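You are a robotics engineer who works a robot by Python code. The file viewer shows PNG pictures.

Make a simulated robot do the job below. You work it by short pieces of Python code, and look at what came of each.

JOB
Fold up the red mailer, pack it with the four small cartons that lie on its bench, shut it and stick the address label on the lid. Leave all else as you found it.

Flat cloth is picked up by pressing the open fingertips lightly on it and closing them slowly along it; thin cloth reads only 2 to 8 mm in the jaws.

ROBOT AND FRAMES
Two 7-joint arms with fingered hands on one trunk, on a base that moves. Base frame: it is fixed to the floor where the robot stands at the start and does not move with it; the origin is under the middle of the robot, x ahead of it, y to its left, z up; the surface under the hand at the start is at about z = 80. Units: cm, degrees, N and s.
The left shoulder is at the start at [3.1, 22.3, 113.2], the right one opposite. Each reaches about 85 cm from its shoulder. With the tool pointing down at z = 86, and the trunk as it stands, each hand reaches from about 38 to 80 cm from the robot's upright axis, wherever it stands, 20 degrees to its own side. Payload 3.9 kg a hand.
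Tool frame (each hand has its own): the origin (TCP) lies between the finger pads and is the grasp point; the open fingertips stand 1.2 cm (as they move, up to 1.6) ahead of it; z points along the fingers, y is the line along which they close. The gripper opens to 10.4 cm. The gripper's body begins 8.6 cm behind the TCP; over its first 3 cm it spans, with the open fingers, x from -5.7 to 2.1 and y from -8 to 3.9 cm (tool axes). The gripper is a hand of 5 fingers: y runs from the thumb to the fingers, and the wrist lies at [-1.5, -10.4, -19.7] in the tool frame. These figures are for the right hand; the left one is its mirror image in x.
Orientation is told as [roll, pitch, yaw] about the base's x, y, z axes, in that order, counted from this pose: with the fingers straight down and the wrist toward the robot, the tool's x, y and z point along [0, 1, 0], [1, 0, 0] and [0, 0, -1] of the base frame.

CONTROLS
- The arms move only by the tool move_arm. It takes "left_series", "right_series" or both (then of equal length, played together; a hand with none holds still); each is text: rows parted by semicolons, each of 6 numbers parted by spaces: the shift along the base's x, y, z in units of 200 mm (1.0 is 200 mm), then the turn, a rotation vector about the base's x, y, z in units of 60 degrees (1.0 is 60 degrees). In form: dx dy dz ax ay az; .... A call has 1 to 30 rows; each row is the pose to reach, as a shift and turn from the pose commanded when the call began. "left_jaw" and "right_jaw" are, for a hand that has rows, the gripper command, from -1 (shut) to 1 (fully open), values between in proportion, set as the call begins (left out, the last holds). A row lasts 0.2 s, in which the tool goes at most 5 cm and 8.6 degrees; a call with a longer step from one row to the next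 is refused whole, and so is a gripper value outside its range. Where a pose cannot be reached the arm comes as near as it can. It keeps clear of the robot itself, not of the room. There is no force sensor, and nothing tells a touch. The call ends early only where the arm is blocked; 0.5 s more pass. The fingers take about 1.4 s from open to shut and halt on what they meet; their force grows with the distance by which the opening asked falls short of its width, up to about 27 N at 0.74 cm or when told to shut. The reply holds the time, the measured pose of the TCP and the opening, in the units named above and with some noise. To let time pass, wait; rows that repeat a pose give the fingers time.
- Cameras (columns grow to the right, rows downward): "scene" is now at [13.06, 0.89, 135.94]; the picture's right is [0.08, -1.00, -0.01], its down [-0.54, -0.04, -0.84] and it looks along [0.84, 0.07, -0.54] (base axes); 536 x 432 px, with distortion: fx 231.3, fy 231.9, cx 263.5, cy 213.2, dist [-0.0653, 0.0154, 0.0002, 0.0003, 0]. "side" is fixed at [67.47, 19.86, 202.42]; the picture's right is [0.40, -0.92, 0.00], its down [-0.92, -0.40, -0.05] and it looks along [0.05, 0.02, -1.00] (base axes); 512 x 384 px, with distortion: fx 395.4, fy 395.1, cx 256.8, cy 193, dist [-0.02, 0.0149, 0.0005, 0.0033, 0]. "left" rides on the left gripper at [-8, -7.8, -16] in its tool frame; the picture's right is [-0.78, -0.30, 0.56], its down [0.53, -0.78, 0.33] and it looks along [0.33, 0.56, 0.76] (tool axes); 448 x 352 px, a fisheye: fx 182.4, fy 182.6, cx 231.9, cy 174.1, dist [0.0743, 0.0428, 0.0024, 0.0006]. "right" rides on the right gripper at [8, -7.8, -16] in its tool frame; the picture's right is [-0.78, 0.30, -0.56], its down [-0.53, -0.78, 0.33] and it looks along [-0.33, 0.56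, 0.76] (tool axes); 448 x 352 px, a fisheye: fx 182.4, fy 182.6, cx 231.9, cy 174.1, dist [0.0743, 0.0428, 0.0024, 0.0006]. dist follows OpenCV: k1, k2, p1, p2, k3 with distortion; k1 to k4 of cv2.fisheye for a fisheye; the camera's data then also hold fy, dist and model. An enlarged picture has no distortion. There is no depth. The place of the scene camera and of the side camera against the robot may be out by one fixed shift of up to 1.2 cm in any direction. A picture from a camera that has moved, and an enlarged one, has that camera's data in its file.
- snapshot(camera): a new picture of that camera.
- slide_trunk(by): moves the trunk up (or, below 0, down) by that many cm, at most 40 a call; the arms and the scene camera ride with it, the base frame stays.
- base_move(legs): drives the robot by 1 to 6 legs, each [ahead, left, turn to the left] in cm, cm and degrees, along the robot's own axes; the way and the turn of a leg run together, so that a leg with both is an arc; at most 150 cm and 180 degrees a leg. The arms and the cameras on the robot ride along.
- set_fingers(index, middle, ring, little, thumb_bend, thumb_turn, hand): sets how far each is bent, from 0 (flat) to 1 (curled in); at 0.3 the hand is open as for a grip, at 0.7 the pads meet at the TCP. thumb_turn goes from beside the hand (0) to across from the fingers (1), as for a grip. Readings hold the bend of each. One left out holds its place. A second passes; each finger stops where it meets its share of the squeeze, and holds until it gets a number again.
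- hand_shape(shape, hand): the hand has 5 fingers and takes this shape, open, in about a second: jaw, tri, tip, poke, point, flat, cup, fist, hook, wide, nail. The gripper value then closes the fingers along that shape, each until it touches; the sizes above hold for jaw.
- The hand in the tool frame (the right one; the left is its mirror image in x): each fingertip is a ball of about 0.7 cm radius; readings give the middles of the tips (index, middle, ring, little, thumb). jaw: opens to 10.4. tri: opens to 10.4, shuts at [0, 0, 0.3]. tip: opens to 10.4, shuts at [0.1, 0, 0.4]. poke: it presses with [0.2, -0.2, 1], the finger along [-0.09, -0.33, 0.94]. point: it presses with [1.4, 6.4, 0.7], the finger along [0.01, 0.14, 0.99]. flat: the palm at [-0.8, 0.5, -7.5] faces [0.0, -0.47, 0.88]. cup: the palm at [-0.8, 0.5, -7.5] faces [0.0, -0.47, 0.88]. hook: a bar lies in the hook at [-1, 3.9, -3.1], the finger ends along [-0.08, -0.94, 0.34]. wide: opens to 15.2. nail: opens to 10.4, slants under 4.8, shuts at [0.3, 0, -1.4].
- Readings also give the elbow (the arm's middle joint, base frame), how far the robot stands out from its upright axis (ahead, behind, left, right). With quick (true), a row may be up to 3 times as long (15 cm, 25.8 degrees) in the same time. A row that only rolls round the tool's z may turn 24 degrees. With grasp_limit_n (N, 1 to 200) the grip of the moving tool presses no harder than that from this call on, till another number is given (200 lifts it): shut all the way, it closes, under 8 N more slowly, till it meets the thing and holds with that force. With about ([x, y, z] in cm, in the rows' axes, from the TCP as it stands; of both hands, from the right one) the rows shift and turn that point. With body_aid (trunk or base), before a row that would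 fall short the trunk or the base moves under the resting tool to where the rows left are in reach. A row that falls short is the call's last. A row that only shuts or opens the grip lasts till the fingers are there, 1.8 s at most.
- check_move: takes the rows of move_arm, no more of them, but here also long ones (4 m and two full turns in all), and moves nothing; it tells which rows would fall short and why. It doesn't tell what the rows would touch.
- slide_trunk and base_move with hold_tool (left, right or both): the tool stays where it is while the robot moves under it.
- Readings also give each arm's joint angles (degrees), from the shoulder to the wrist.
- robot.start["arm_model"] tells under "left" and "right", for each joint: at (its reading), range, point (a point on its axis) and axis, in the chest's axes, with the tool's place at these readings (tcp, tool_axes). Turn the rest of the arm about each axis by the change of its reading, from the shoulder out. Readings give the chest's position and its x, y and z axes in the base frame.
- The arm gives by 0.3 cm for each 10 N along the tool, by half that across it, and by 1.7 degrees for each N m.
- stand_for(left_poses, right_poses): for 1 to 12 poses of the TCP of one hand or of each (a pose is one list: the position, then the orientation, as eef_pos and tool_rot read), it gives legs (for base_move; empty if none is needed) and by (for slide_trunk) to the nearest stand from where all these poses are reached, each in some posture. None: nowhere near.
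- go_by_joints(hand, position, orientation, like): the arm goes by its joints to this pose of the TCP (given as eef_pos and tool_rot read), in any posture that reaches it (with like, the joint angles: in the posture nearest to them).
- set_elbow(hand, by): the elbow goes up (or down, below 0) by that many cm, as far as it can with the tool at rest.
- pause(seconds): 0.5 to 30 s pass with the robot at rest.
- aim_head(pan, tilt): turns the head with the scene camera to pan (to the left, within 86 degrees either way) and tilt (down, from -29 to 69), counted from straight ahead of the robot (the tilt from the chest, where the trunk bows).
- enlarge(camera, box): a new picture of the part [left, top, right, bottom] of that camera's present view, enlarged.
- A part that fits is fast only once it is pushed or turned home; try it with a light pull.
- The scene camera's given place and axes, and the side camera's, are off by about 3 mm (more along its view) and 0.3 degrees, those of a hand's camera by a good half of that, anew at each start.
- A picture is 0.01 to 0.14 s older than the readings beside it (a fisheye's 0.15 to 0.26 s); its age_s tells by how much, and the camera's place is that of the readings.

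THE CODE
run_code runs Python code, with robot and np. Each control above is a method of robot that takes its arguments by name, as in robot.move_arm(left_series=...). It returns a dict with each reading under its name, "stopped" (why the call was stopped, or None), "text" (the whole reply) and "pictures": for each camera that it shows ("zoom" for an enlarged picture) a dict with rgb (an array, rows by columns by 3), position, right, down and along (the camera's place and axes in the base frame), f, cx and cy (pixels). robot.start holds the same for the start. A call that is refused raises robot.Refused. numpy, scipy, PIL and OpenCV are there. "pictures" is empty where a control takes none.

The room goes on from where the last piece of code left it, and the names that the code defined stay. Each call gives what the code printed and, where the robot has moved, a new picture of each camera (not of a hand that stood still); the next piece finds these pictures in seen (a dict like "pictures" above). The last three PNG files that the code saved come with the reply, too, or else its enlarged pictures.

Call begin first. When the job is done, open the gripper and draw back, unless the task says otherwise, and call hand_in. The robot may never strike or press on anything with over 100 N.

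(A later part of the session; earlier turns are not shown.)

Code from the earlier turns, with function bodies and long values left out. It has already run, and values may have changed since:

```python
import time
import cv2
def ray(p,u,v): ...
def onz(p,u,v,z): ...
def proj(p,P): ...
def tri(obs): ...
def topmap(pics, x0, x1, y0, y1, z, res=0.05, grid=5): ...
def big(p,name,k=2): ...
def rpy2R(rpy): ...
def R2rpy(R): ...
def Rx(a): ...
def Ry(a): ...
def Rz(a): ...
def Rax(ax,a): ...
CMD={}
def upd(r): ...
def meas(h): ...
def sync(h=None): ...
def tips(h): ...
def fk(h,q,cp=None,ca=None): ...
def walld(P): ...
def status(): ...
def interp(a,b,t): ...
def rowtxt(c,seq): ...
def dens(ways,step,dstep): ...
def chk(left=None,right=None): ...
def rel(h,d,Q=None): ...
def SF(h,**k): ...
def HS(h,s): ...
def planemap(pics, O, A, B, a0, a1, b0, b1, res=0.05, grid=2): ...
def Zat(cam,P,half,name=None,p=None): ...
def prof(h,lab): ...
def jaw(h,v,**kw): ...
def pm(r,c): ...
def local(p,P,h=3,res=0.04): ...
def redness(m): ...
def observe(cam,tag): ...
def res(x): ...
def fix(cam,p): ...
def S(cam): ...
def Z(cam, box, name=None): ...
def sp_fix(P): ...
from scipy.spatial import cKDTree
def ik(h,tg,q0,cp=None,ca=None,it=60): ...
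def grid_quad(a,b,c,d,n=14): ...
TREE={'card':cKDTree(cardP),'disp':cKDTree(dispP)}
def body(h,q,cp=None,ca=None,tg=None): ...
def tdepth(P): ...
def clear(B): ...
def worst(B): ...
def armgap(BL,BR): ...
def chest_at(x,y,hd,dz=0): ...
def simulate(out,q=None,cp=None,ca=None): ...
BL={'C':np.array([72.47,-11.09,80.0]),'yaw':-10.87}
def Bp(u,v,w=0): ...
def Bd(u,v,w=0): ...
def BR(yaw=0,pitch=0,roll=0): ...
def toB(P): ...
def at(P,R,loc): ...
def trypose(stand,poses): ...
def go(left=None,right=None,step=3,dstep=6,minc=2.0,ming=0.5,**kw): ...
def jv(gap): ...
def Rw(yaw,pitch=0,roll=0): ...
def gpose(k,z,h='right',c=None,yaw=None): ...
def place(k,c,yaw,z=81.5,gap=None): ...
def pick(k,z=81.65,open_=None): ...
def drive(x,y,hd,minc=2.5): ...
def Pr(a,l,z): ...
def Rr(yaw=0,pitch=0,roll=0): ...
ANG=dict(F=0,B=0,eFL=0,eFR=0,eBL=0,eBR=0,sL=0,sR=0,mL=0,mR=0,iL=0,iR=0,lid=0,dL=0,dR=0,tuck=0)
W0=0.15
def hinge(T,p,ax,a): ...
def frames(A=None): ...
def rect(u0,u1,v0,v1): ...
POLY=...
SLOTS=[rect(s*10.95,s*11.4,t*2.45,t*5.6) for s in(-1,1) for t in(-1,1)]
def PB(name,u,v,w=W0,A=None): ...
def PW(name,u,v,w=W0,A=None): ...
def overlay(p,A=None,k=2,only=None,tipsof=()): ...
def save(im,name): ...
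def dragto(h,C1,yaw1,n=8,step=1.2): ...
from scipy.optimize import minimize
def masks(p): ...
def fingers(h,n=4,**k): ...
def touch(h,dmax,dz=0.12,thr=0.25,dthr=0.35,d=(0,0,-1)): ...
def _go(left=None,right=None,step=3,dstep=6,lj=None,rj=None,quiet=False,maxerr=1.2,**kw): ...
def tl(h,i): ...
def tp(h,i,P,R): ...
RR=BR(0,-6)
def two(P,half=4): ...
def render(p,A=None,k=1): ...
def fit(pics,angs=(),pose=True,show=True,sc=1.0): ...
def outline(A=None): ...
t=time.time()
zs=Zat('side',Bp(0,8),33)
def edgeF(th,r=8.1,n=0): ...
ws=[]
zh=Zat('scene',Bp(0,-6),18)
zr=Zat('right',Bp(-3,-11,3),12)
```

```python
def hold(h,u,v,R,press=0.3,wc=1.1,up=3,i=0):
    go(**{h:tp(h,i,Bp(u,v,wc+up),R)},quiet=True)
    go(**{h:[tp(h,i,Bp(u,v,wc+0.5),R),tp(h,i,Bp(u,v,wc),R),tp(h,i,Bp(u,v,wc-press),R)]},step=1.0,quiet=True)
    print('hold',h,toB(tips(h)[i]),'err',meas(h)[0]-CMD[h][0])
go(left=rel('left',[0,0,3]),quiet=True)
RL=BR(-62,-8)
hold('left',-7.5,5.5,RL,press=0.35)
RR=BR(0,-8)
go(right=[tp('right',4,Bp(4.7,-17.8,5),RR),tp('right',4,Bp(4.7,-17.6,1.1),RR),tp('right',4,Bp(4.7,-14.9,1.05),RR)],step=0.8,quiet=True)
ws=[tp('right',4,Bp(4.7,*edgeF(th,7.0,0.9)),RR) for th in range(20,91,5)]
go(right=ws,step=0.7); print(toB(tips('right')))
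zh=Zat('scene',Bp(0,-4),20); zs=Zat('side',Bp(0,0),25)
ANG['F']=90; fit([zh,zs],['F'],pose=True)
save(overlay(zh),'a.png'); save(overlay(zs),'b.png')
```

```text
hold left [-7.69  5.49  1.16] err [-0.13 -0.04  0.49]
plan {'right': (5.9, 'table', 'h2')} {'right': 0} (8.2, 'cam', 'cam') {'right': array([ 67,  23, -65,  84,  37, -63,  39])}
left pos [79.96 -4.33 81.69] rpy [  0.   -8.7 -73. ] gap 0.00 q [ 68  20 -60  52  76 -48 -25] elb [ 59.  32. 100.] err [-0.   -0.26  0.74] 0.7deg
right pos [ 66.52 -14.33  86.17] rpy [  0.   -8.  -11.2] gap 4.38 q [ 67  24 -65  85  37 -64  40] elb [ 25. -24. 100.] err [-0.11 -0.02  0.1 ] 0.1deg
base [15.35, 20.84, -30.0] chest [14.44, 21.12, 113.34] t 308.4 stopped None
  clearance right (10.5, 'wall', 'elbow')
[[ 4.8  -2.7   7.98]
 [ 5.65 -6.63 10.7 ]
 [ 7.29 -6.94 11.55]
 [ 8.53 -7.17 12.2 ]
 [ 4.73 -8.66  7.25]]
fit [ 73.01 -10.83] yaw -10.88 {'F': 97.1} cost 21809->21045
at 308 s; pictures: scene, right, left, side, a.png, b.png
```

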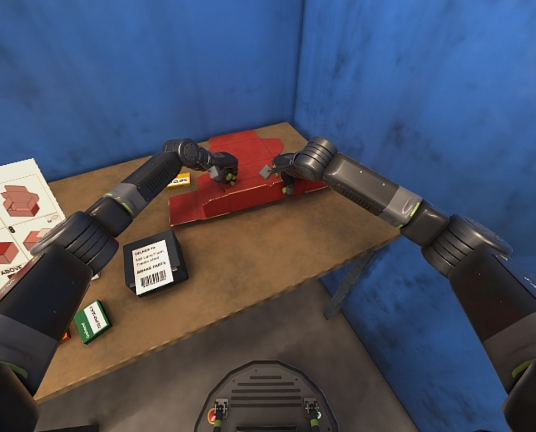

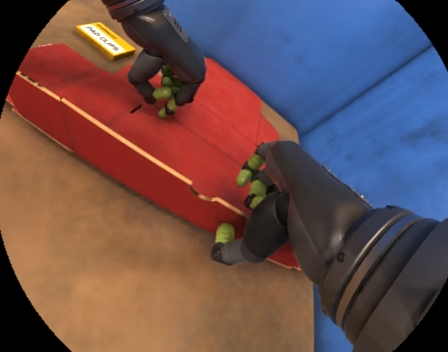

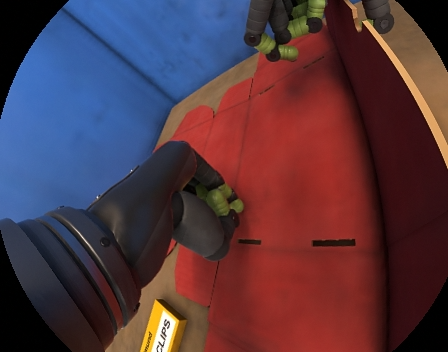

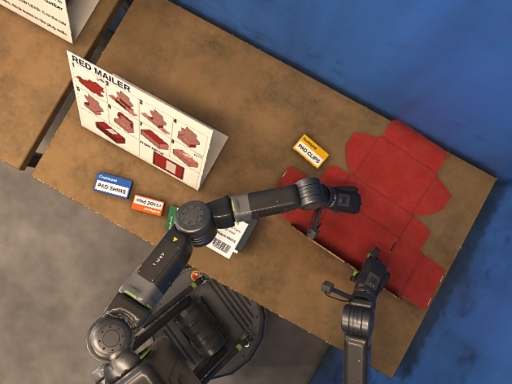

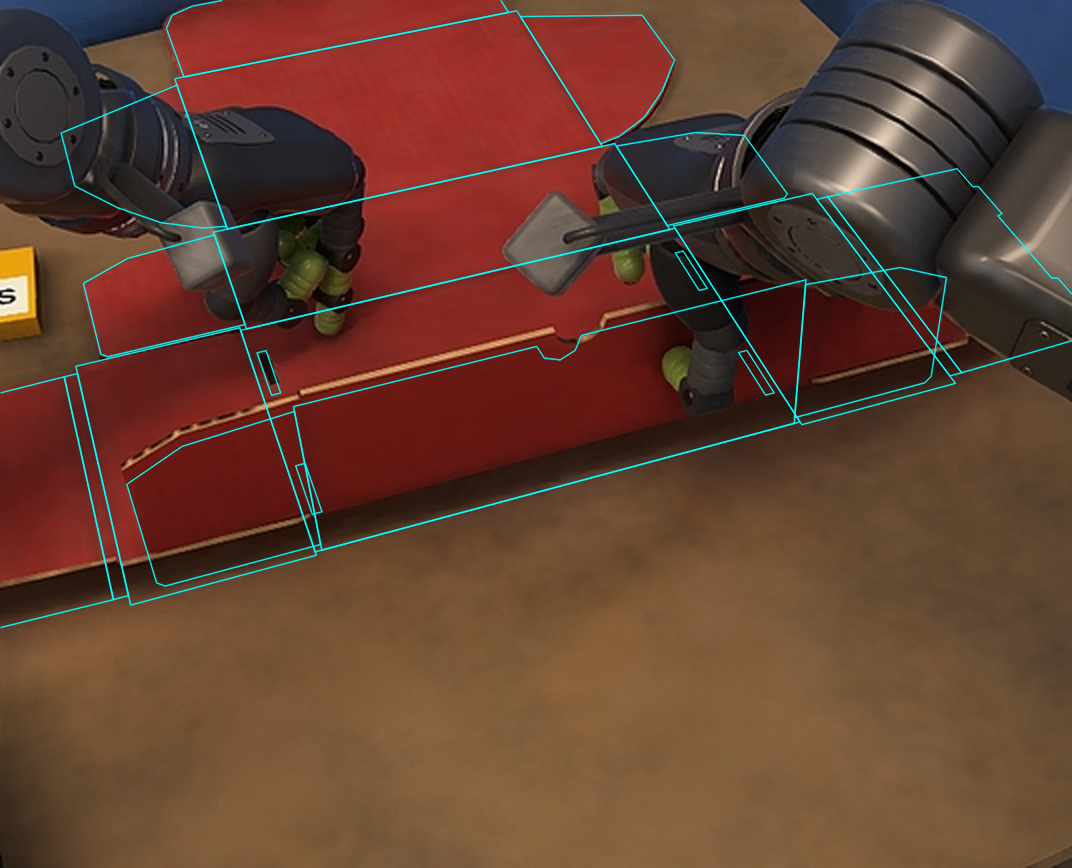

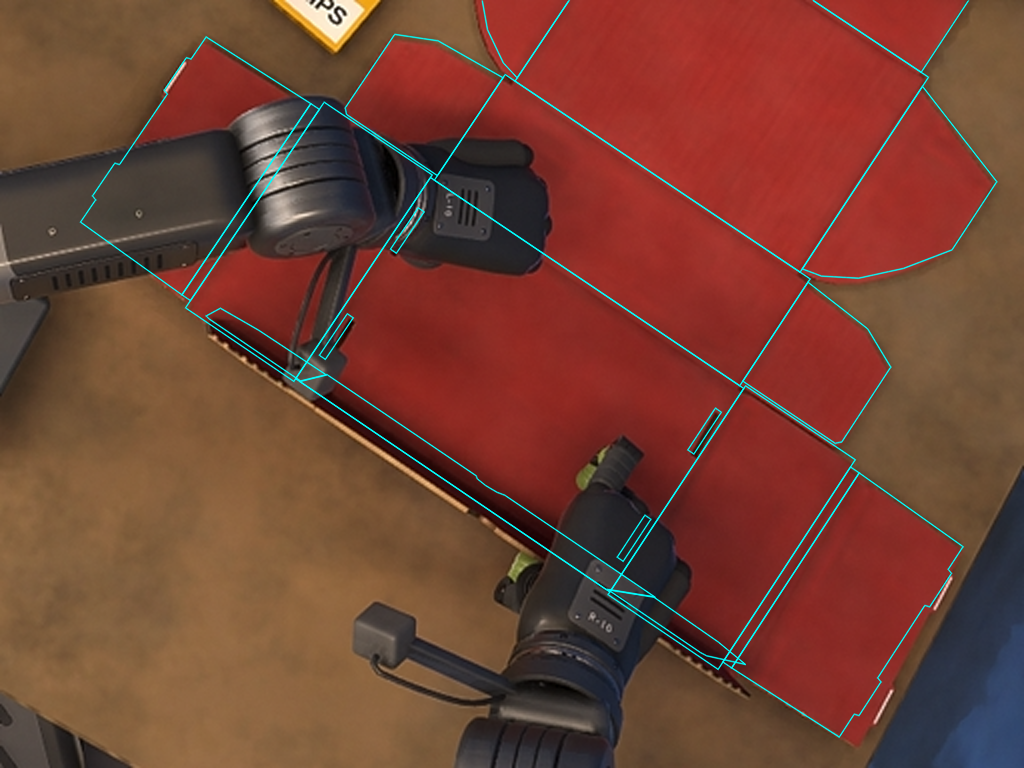

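```python
BL['C']=np.array([72.85,-10.65,80.0]); BL['yaw']=-11.0
go(right=rel('right',[0,0,-1.6]),step=0.5,quiet=True); status()
go(left=rel('left',[0,0,0.1]),quiet=True)
ws=[tp('right',4,Bp(4.7,*edgeF(th,r,1.05)),RR) for th,r in zip(range(95,121,5),[5.6,5.7,5.8,5.9,6.0,6.1])]
go(right=ws,step=0.6); print(toB(tips('right')))
zh=Zat('scene',Bp(0,-4),20); zs=Zat('side',Bp(0,0),25)
ANG['F']=120
save(overlay(zh),'a.png'); save(overlay(zs),'b.png')
```

```text
left pos [79.97 -4.11 81.5 ] rpy [  0.   -8.4 -73. ] gap 0.00 q [ 68  20 -60  52  76 -48 -25] elb [ 59.  33. 101.] err [ 0.01 -0.04  0.55] 0.4deg
right pos [ 66.5  -14.45  84.65] rpy [  0.   -8.  -11.2] gap 4.38 q [ 66  23 -66  84  36 -62  40] elb [ 25. -23.  99.] err [-0.13 -0.14  0.18] 0.1deg
base [15.34, 20.84, -30.0] chest [14.46, 21.09, 113.34] t 309.6 stopped None
plan {'right': (10.0, 'table', 'h2')} {'right': 0} (5.9, 'cam', 'cam') {'right': array([ 69,  18, -66,  74,  38, -59,  36])}
left pos [79.94 -4.13 81.31] rpy [ -0.1  -8.2 -73. ] gap 0.00 q [ 68  20 -60  52  76 -48 -25] elb [ 59.  33. 101.] err [-0.02 -0.06  0.26] 0.2deg
right pos [ 69.59 -15.11  85.19] rpy [  0.1  -7.8 -11. ] gap 4.32 q [ 68  19 -65  75  38 -60  35] elb [ 28. -22. 100.] err [-0.07 -0.18  0.31] 0.2deg
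base [15.35, 20.84, -29.9] chest [14.49, 21.14, 113.41] t 311.6 stopped None
  clearance right (10.3, 'table', 'h2')
[[ 4.94  0.42  6.99]
 [ 5.81 -3.5   9.73]
 [ 7.46 -3.9  10.67]
 [ 8.69 -4.02 11.22]
 [ 4.93 -5.14  6.53]]
at 312 s; pictures: scene, right, side, a.png, b.png
```

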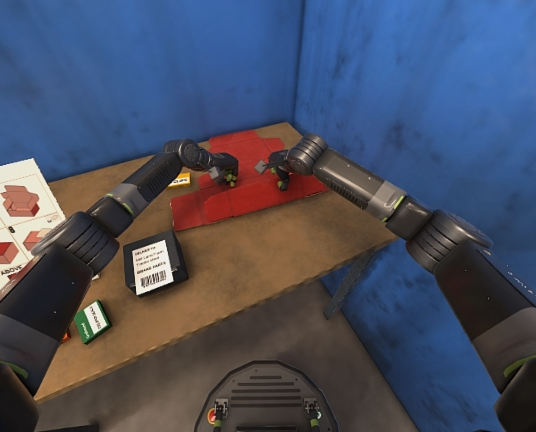

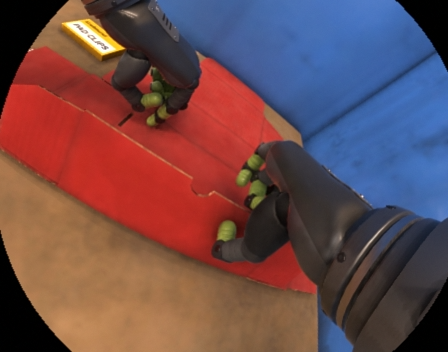

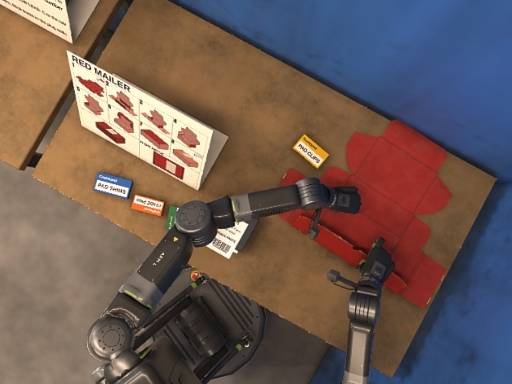

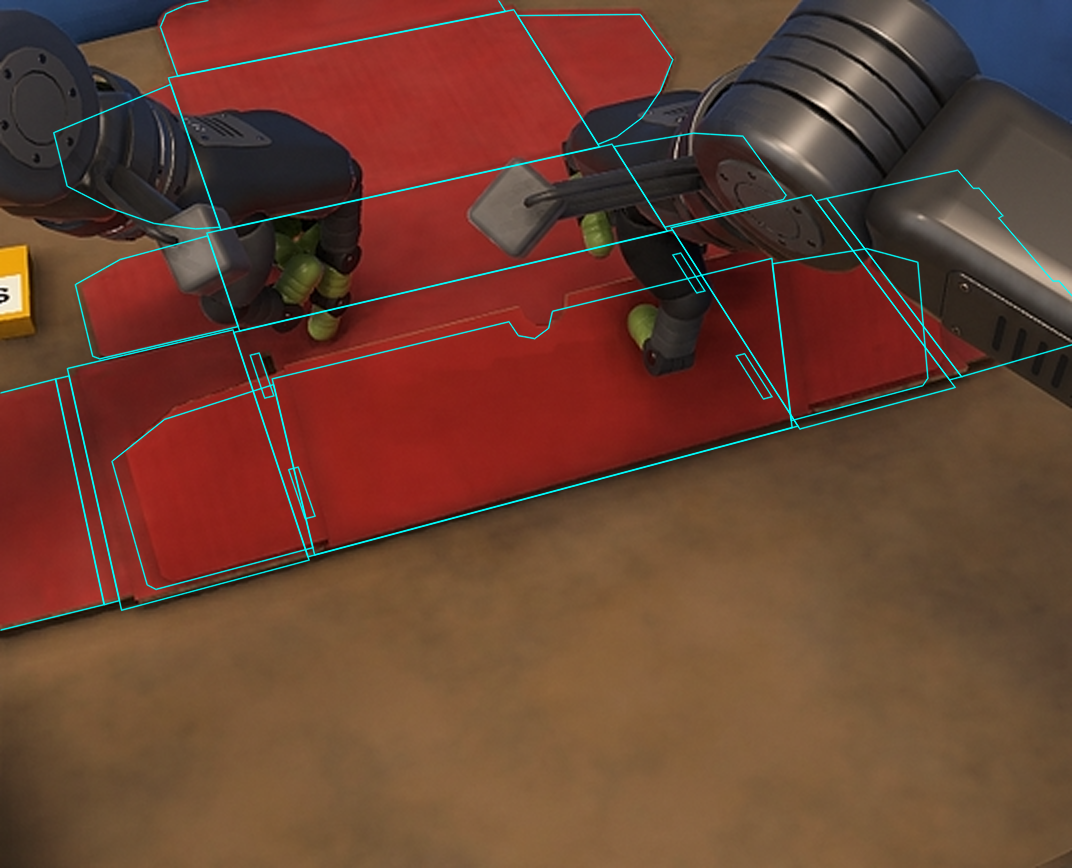

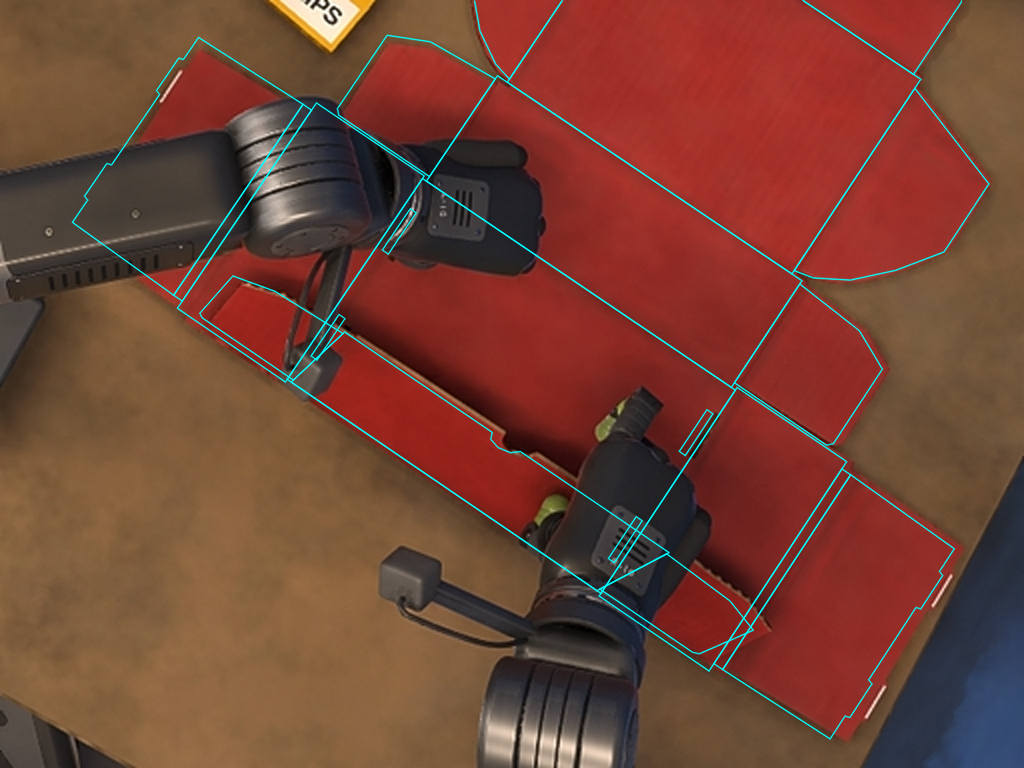

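```python
go(right=[tp('right',4,Bp(4.7,-8.5,7.0),RR),tp('right',4,Bp(4.7,-12.5,7.6),RR),tp('right',4,Bp(4.7,-14,12),RR)],step=0.8,quiet=True); upd(robot.pause(seconds=1))
zh=Zat('scene',Bp(0,-4),22); zs=Zat('side',Bp(0,0),30)
ANG['F']=90; fit([zh,zs],[],pose=True)
save(overlay(zh),'a.png'); save(overlay(zs),'b.png'); save(overlay(Zat('left',Bp(-2,-6,4),10)),'c.png')
```

```text
fit [ 72.77 -11.11] yaw -10.24 {} cost 11571->9702
at 317 s; pictures: scene, right, side, a.png, b.png, c.png
```

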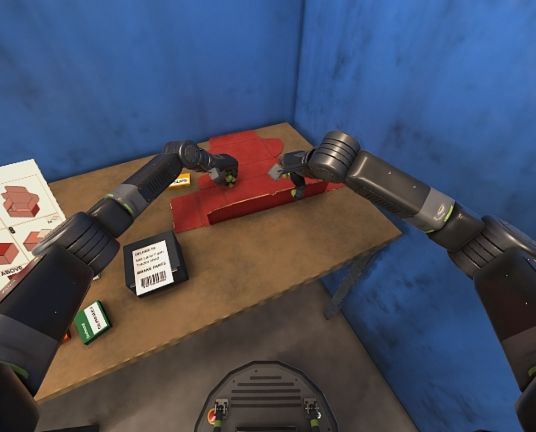

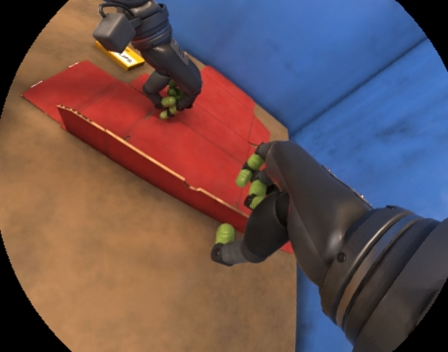

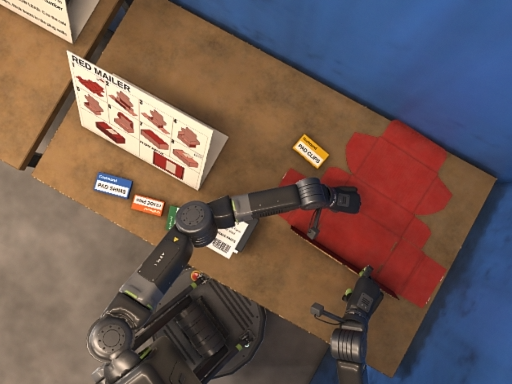

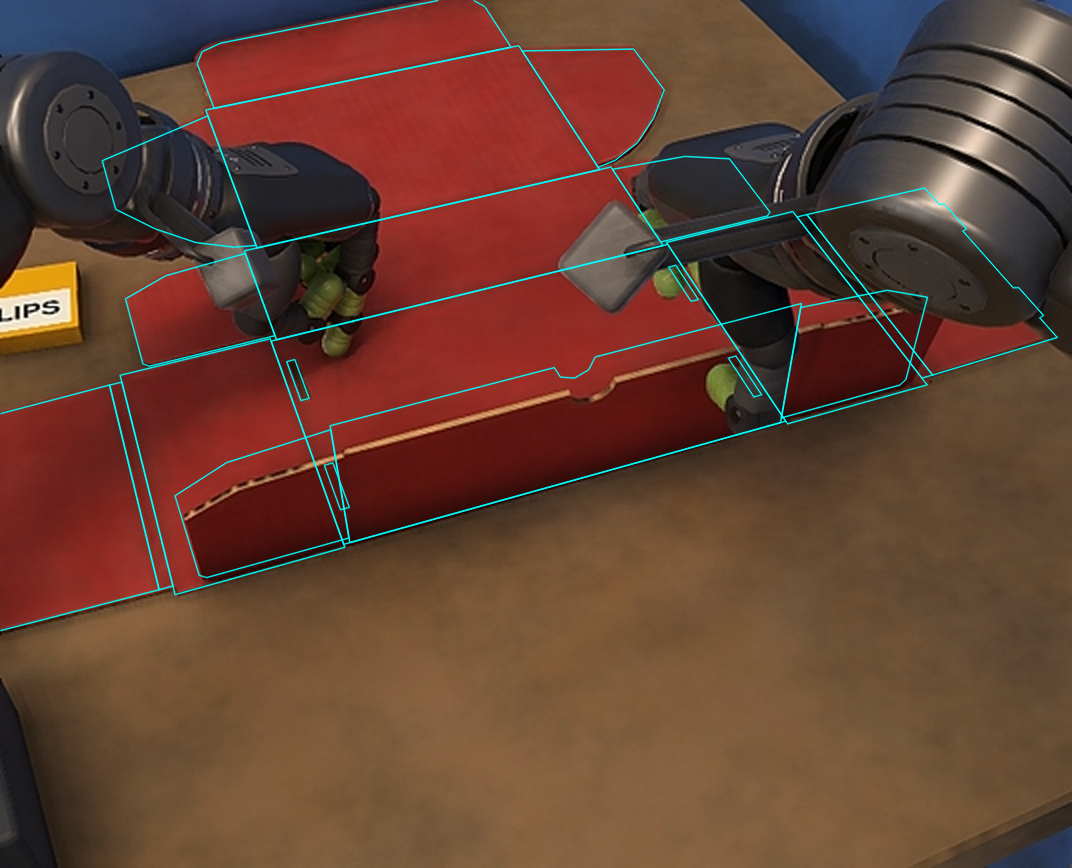

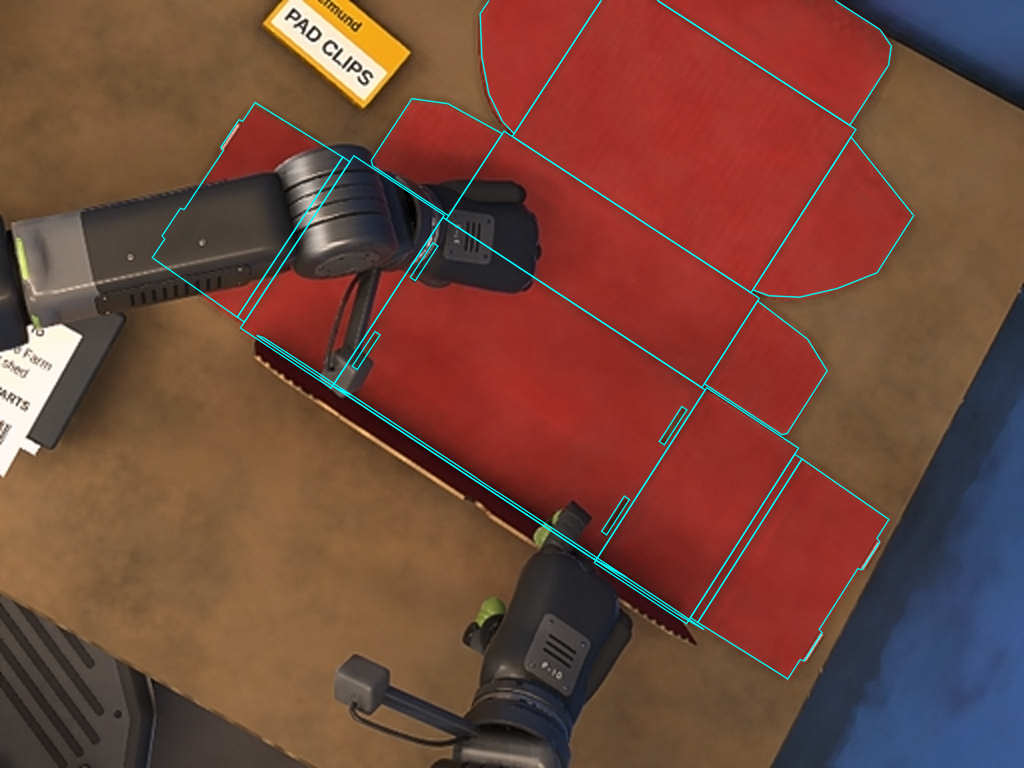

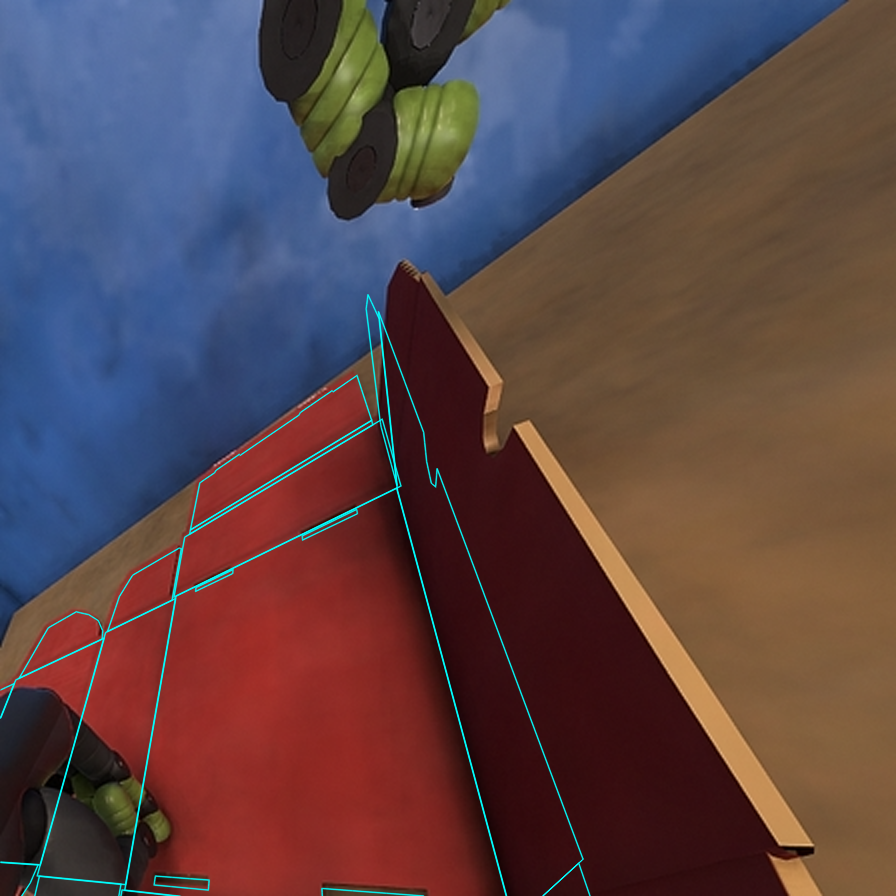

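```python
def solveang(name,ang,u,v,p,px,py,k=2,w=W0):
    best=min((np.linalg.norm(proj(p,PW(name,u,v,w,{ang:a}))[0]-[(px+.5)/k-.5,(py+.5)/k-.5]),a) for a in np.arange(-10,185,0.5))
    return round(best[0],1),best[1]
print(solveang('F','F',-1,-15.75,zs,466,497),solveang('F','F',-1,-15.75,zh,568,394))
ANG['F']=77
ws=[tp('right',4,Bp(6,-12.5,7.0),RR),tp('right',4,Bp(6,-11,6.2),RR)]+[tp('right',4,Bp(6,*edgeF(th,6.2,1.05)),RR) for th in range(80,140,5)]+[tp('right',4,Bp(6,*edgeF(138,6.2,1.05)),RR)]
go(right=ws,step=0.7); print(toB(tips('right')))
upd(robot.pause(seconds=1))
zs=Zat('side',Bp(0,0),20); save(overlay(zs,{'F':138}),'a.png')
go(right=[tp('right',4,Bp(6,-6,7.0),RR),tp('right',4,Bp(6,-10.5,7.6),RR),tp('right',4,Bp(6,-12,13),RR)],step=0.8,quiet=True); upd(robot.pause(seconds=1))
zs=Zat('side',Bp(0,0),20); zl=Zat('left',Bp(-2,-6,4),10)
save(overlay(zs,{'F':90}),'b.png'); save(overlay(zl,{'F':90}),'c.png')
```

```text
(np.float64(1.5), np.float64(79.0)) (np.float64(0.6), np.float64(78.0))
plan {'right': (7.7, 'wall', 'elbow')} {'right': 0} (6.5, 'cam', 'cam') {'right': array([ 69,  17, -66,  67,  40, -55,  31])}
left pos [79.82 -3.99 81.22] rpy [  0.   -7.9 -73.1] gap 0.00 q [ 68  20 -60  52  76 -48 -25] elb [ 59.  33. 100.] err [-0.14  0.08  0.17] 0.1deg
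right pos [ 70.97 -17.12  84.23] rpy [ -0.1  -7.9 -11.1] gap 4.36 q [ 69  17 -66  68  40 -55  31] elb [ 28. -22. 100.] err [-0.21 -0.03  0.27] 0.2deg
base [15.34, 20.84, -30.0] chest [14.45, 21.12, 113.53] t 321.9 stopped None
  clearance right (9.3, 'table', 'h2')
[[ 6.21  2.06  6.04]
 [ 7.01 -1.87  8.77]
 [ 8.64 -2.27  9.65]
 [ 9.88 -2.45 10.27]
 [ 6.06 -3.94  5.36]]
at 328 s; pictures: scene, right, side, a.png, b.png, c.png
```

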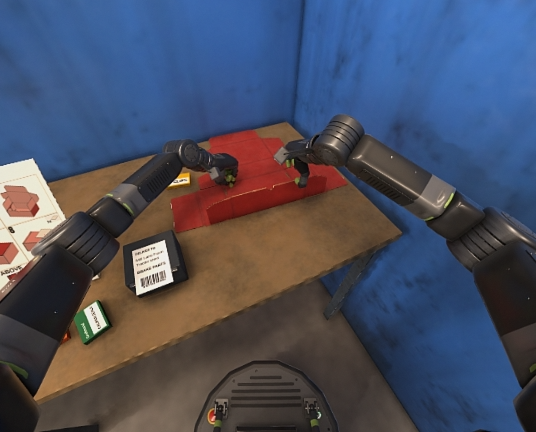

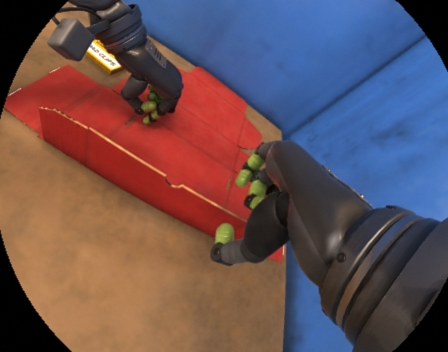

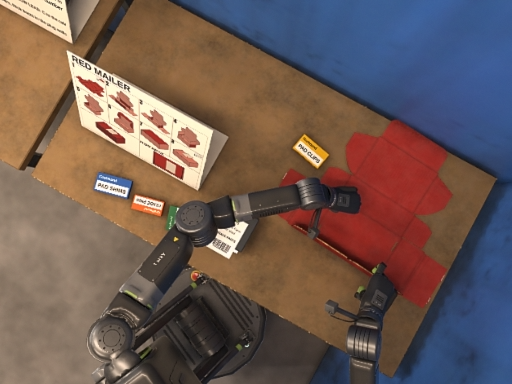

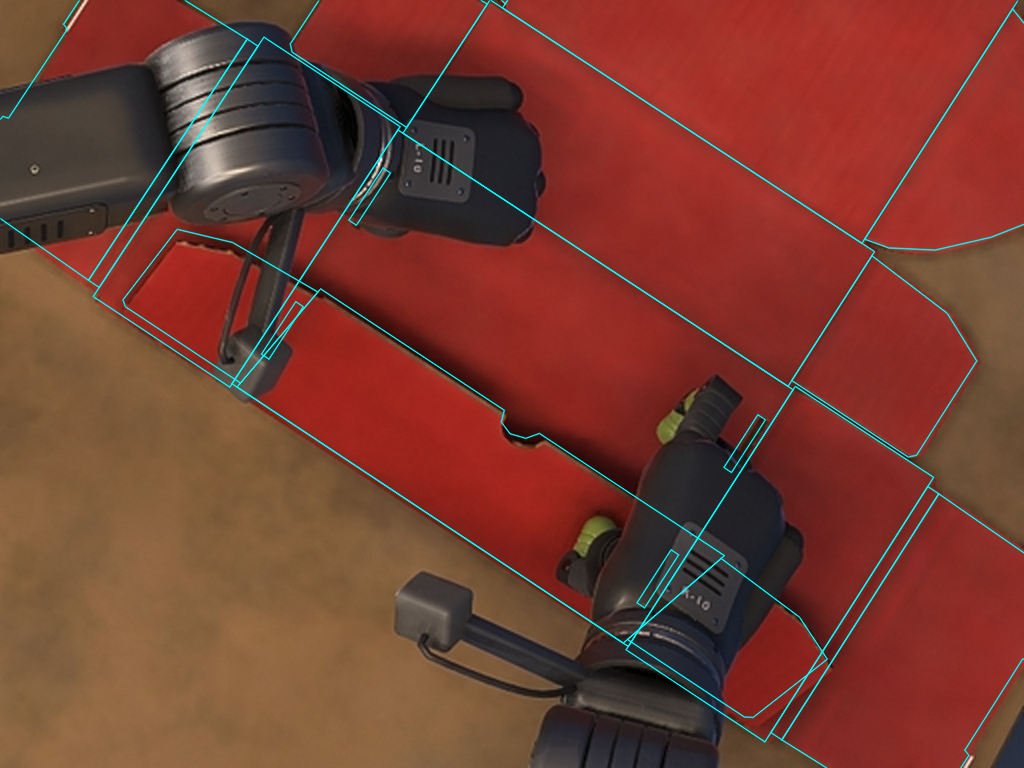

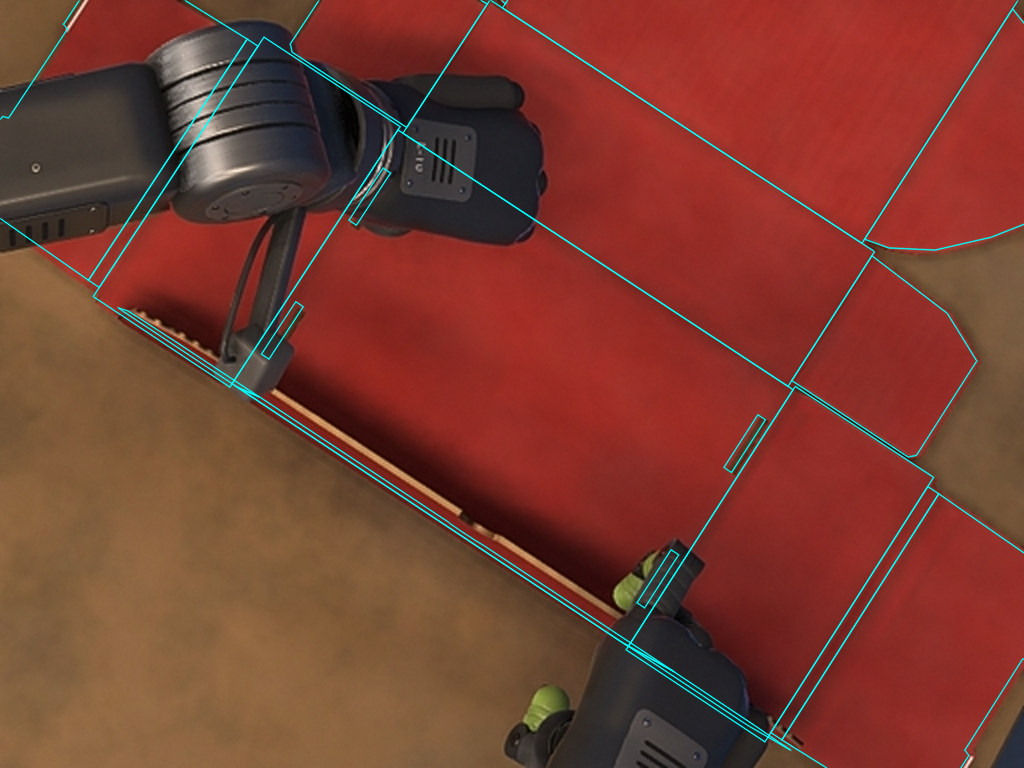

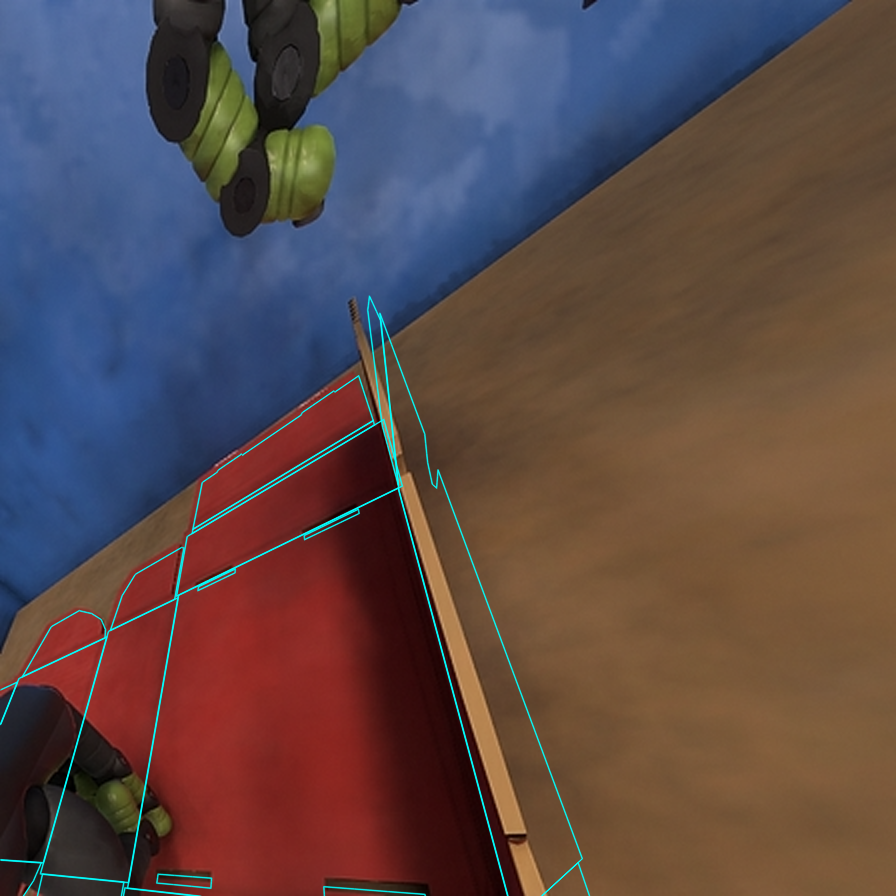

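```python
ANG['F']=95
go(left=rel('left',[0,0,14]),right=rel('right',[-4,0,3]),quiet=True)
HS('left','jaw'); HS('right','jaw')
robot.aim_head(pan=86,tilt=35); big(S('scene'),'a.png')
robot.aim_head(pan=-86,tilt=35); big(S('scene'),'b.png')
robot.aim_head(pan=0,tilt=48); status()
```

```text
left pos [79.8  -3.98 95.2 ] rpy [  0.   -7.9 -73.1] gap 10.34 q [ 80  24 -59  60  76 -61 -15] elb [ 61.  34. 106.] err [-0.16  0.09  0.15] 0.1deg
right pos [ 59.06 -15.75  94.88] rpy [ -0.1  -7.9 -11. ] gap 9.22 q [ 71  35 -60 105  45 -76  42] elb [ 21. -28. 103.] err [ 0.01 -0.13  0.  ] 0.1deg
base [15.35, 20.84, -30.0] chest [14.59, 21.08, 113.38] t 331.4 stopped None
at 342 s; pictures: scene, right, left, side, a.png, b.png
```

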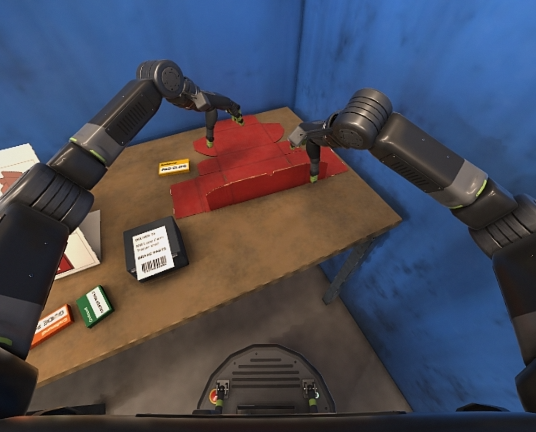

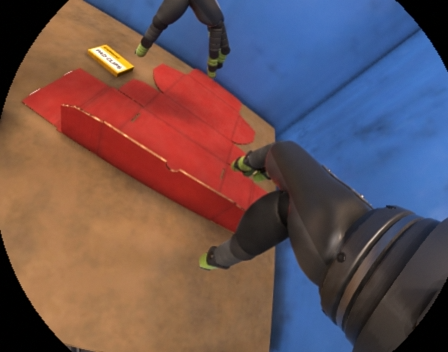

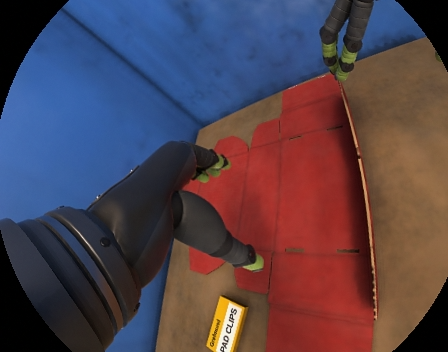

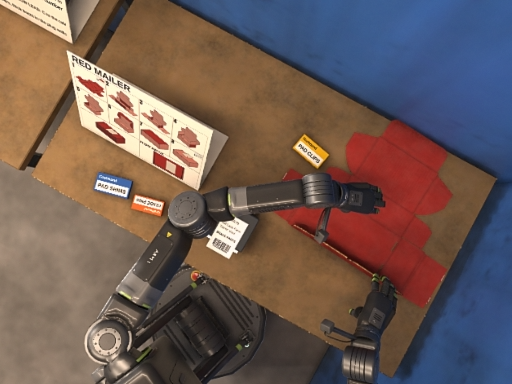

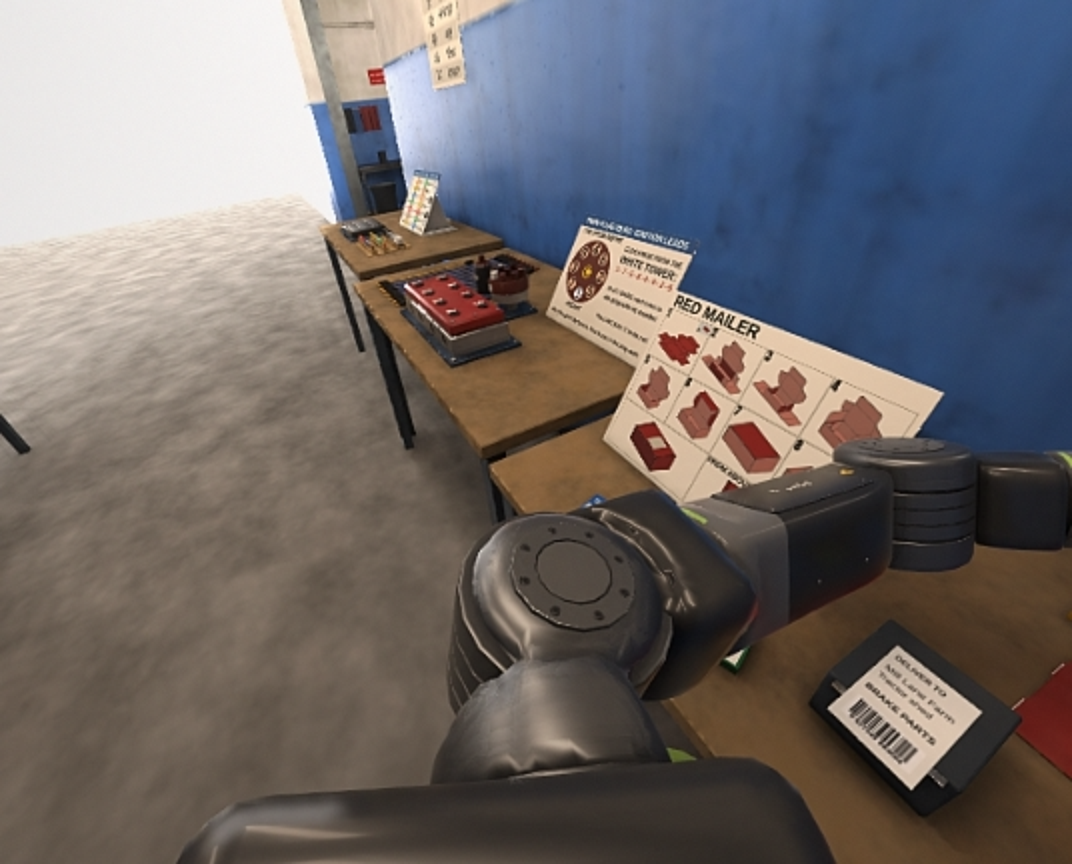

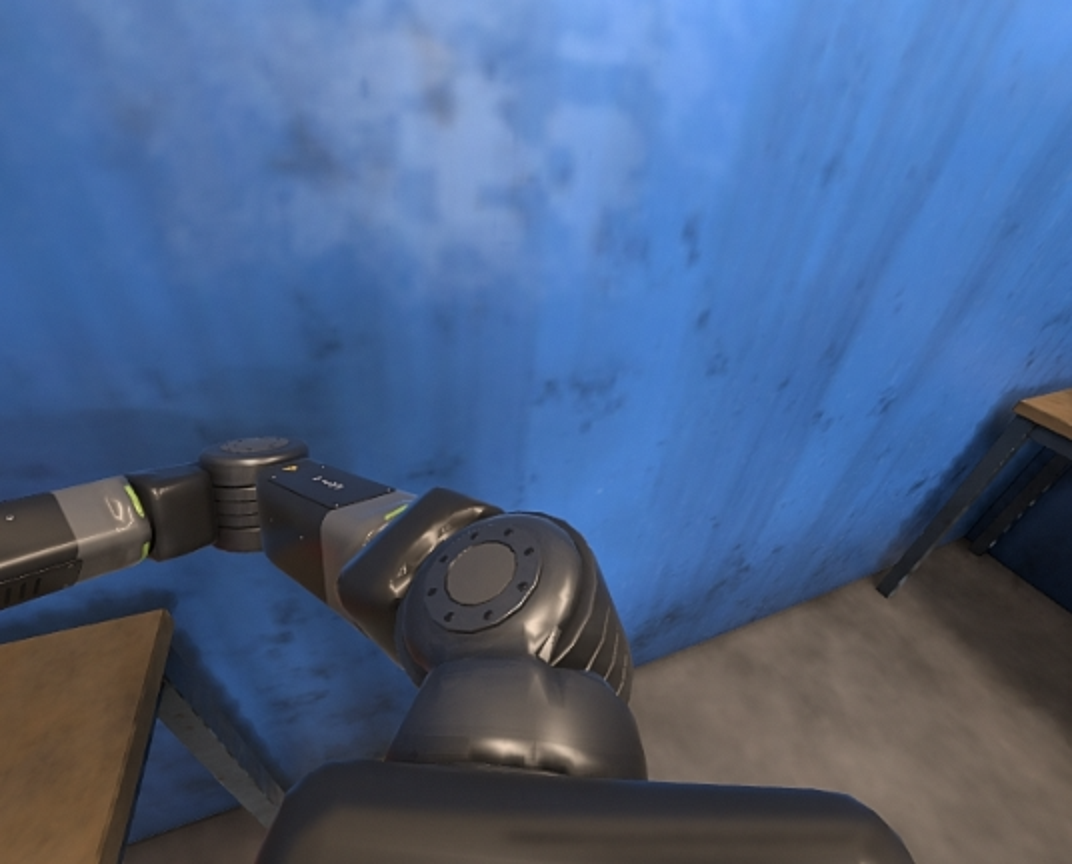

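```python
robot.aim_head(pan=-86,tilt=35); p=S('scene'); print(onz(p,1015/2,408/2,80),onz(p,885/2,597/2,0)); robot.aim_head(pan=0,tilt=48)
clipsP=grid_quad([95.6,15.86,80],[92.76,6.38,80],[87.5,7.98,80],[90.4,17.46,80],8)
def blankclear(C,yaw,A=None):
    s=dict(BL); BL['C']=np.array([C[0],C[1],80.]); BL['yaw']=yaw
    O=outline(A); BL.update(s)
    P=np.vstack([np.linspace(Q[i],Q[(i+1)%len(Q)],8) for Q in O.values() for i in range(len(Q))])
    return dict(wall=round(float(walld(P).min()),1),disp=round(float(TREE['disp'].query(P)[0].min()),1),clips=round(float(cKDTree(clipsP).query(P)[0].min()),1),minx=round(float(P[:,0].min()),1),depth=round(float(tdepth(np.array([[C[0],C[1],0]]))[0]),1))
path=[(72.77,-11.11,-10.24),(66,-10,-22),(62,-8,-35),(58,-6,-50),(55,-3.5,-65),(52,-1.5,-80),(48,-1,-92)]
for x,y,a in path: print((x,y,a),blankclear((x,y),a))
s=dict(BL)
for st in [(15.3,20.8,-30),(8,23,-22),(3,23,-20)]:
  for x,y,a in [path[0],path[3],path[-1]]:
    BL['C']=np.array([x,y,80.]); BL['yaw']=a
    trypose(st,[('left',(Bp(-3,-7.4,3.5),BR(0)))])
BL.update(s)
```

```text
[-153.01  -18.62   80.  ] [-155.04  -13.89    0.  ]
(72.77, -11.11, -10.24) {'wall': 5.8, 'disp': 4.5, 'clips': 2.4, 'minx': 60.7, 'depth': 31.5}
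(66, -10, -22) {'wall': 6.1, 'disp': 3.2, 'clips': 5.7, 'minx': 48.7, 'depth': 24.7}
(62, -8, -35) {'wall': 7.9, 'disp': 4.3, 'clips': 4.2, 'minx': 39.8, 'depth': 20.5}
(58, -6, -50) {'wall': 5.4, 'disp': 5.6, 'clips': 3.3, 'minx': 31.6, 'depth': 16.3}
(55, -3.5, -65) {'wall': 3.6, 'disp': 6.9, 'clips': 5.5, 'minx': 26.2, 'depth': 13.1}
(52, -1.5, -80) {'wall': 3.6, 'disp': 8.9, 'clips': 7.8, 'minx': 22.7, 'depth': 9.9}
(48, -1, -92) {'wall': 4.2, 'disp': 11.8, 'clips': 11.1, 'minx': 19.0, 'depth': 5.9}
(15.3, 20.8, -30)   l e0.0 q[ 68   9 -70  80  24 -94  79] (4.7, 'disp', 'elbow')
(15.3, 20.8, -30)   l e0.0 q[ 58  30 -69 117  32 -84  55] (4.8, 'disp', 'elbow')
(15.3, 20.8, -30)   l e0.0 q[ 53  42 -63 122  58 -67   9] (7.3, 'disp', 'fa0')
(8, 23, -22)   l e0.0 q[ 75  -8 -70  46  27 -75  66] (8.7, 'table', 'h2')
(8, 23, -22)   l e0.0 q[ 64  19 -68  96  38 -74  41] (7.0, 'disp', 'fa0')
(8, 23, -22)   l e0.0 q[ 61  29 -64 100  68 -66  -9] (7.7, 'disp', 'fa1')
(3, 23, -20)   l e0.3 q[ 83 -23 -77   9  43 -56  52] (8.7, 'table', 'h2')
(3, 23, -20)   l e0.0 q[ 66  16 -67  84  42 -68  32] (8.7, 'table', 'h2')
(3, 23, -20)   l e0.0 q[ 64  24 -62  87  73 -66 -20] (8.7, 'disp', 'fa1')
at 348 s; pictures: scene, side
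```

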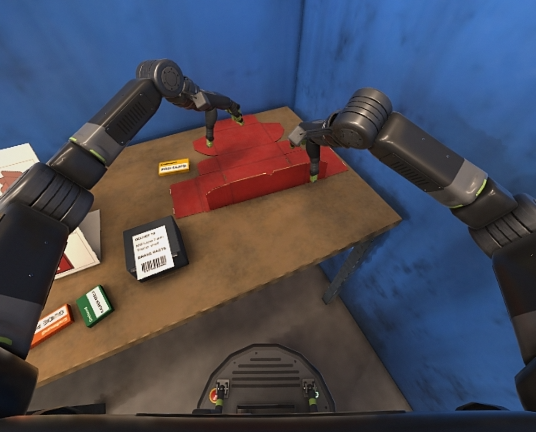

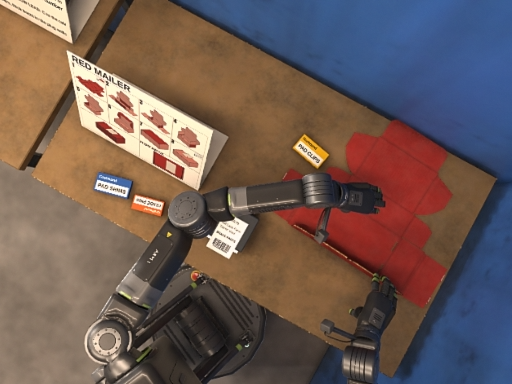

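```python
FD=np.array([0,0.754,0.657]); FN=np.array([0,-0.657,0.754])
def Rfrom(f,n,ft=FD,nt=FN):
    f=np.array(f,float); f/=np.linalg.norm(f); n=np.array(n,float); n-=f*(f@n); n/=np.linalg.norm(n)
    return np.c_[f,n,np.cross(f,n)]@np.c_[ft,nt,np.cross(ft,nt)].T
def paddleB(th,u=9.3,r=6.9,n=0.95,al=20,be=0,thh=None,loc=(-1.1,10.55,-1.89)):
    t=np.radians(th); P=Bp(u,7.65+r*np.cos(t)+n*np.sin(t),0.15+r*np.sin(t)-n*np.cos(t))
    t=np.radians(th if thh is None else thh); N=Bd(0,-np.sin(t),np.cos(t)); U=Bd(1,0,0); a=np.radians(al)
    R=Rax(N,be)@Rfrom(-U*np.cos(a)+N*np.sin(a),N)
    return at(P,R,loc)
def trypath(stand,h,poses,q0):
    cp,ca=chest_at(*stand); q=np.array(q0,float); print(stand)
    for i,tg in enumerate(poses):
        q,e=ik(h,tg,q,cp,ca,it=150); B=body(h,q,cp,ca); print('   e%.1f'%e,np.round(q).astype(int),worst(B),'elb',np.round(B[3,:3]),'wr',np.round(B[8,:3]))
s=dict(BL); BL['C']=np.array([48,-1,80.]); BL['yaw']=-92
for st in [(-10,23,-15),(-18,23,-12),(-25,24,-10)]:
    trypath(st,'right',[paddleB(t) for t in (0,30,60,90,110,131)],[10,25,-10,80,0,0,-150])
    trypose(st,[('left',(Bp(1,-1,1.3),BR(50,-5)))])
BL.update(s)
```

```text
(-10, 23, -15)
   e0.0 [   0   11    0   77   -5   51 -161] (10.2, 'table', 'h2') elb [-15.  -5.  81.] wr [ 12. -14.  70.]
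   e0.0 [  -1   19   -2   84  -18   48 -172] (10.2, 'table', 'h2') elb [-16. -10.  82.] wr [ 12. -18.  75.]
   e0.0 [  -2   22    1   95  -44   43 -172] (10.7, 'table', 'h2') elb [-17. -11.  83.] wr [ 12. -19.  81.]
   e0.0 [  -2   33   -7  108  -67   30 -170] (11.8, 'table', 'h2') elb [-18. -17.  86.] wr [ 12. -17.  87.]
   e0.0 [   4   46  -21  115  -96   17 -150] (8.4, 'wall', 'elbow') elb [-17. -22.  90.] wr [ 12. -15.  90.]
   e0.0 [   3   38  -19  120 -135   33 -136] (11.7, 'wall', 'elbow') elb [-16. -19.  87.] wr [ 12. -11.  92.]
(-10, 23, -15)   l e0.0 q[ 67   6 -69  68  36 -58  35] (6.6, 'table', 'h2')
(-18, 23, -12)
   e0.0 [  11    9    0   65   -6   52 -163] (10.2, 'table', 'h2') elb [-15.  -6.  81.] wr [ 12. -14.  70.]
   e0.0 [  11   16   -1   73  -21   48 -172] (10.2, 'table', 'h2') elb [-16. -10.  82.] wr [ 12. -18.  75.]
   e0.0 [  10   21   -1   84  -46   42 -172] (10.7, 'table', 'h2') elb [-17. -12.  83.] wr [ 12. -19.  81.]
   e0.0 [  11   32  -12   96  -66   28 -169] (11.8, 'table', 'h2') elb [-18. -17.  86.] wr [ 12. -17.  87.]
   e0.0 [  18   45  -30  103  -96   15 -147] (7.6, 'wall', 'elbow') elb [-17. -23.  90.] wr [ 12. -15.  90.]
   e0.0 [  17   38  -27  109 -135   31 -131] (10.4, 'wall', 'elbow') elb [-16. -20.  88.] wr [ 12. -11.  92.]
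(-18, 23, -12)   l e0.0 q[ 74  -9 -65  31  49 -45  10] (6.6, 'table', 'h2')
(-25, 24, -10)
   e0.0 [  25    9    0   47   -6   56 -164] (10.2, 'table', 'h2') elb [-14.  -6.  83.] wr [ 12. -14.  70.]
   e0.0 [  23   14    0   57  -24   52 -172] (10.2, 'table', 'h2') elb [-15.  -9.  84.] wr [ 12. -18.  75.]
   e0.0 [  21   17    2   70  -51   46 -172] (10.7, 'table', 'h2') elb [-17. -10.  84.] wr [ 12. -19.  81.]
   e0.0 [  21   24   -7   83  -74   37 -168] (11.8, 'table', 'h2') elb [-18. -13.  85.] wr [ 12. -17.  87.]
   e0.0 [  23   31  -18   90  -95   29 -158] (12.3, 'table', 'h2') elb [-18. -17.  87.] wr [ 12. -15.  90.]
   e0.0 [  25   31  -24   95 -127   33 -143] (12.5, 'table', 'h2') elb [-17. -17.  87.] wr [ 12. -11.  92.]
(-25, 24, -10)   l e4.9 q[ 79 -20 -83   5  83 -30 -10] (6.0, 'table', 'h2')
at 348 s; pictures: none, as the robot has not moved
```

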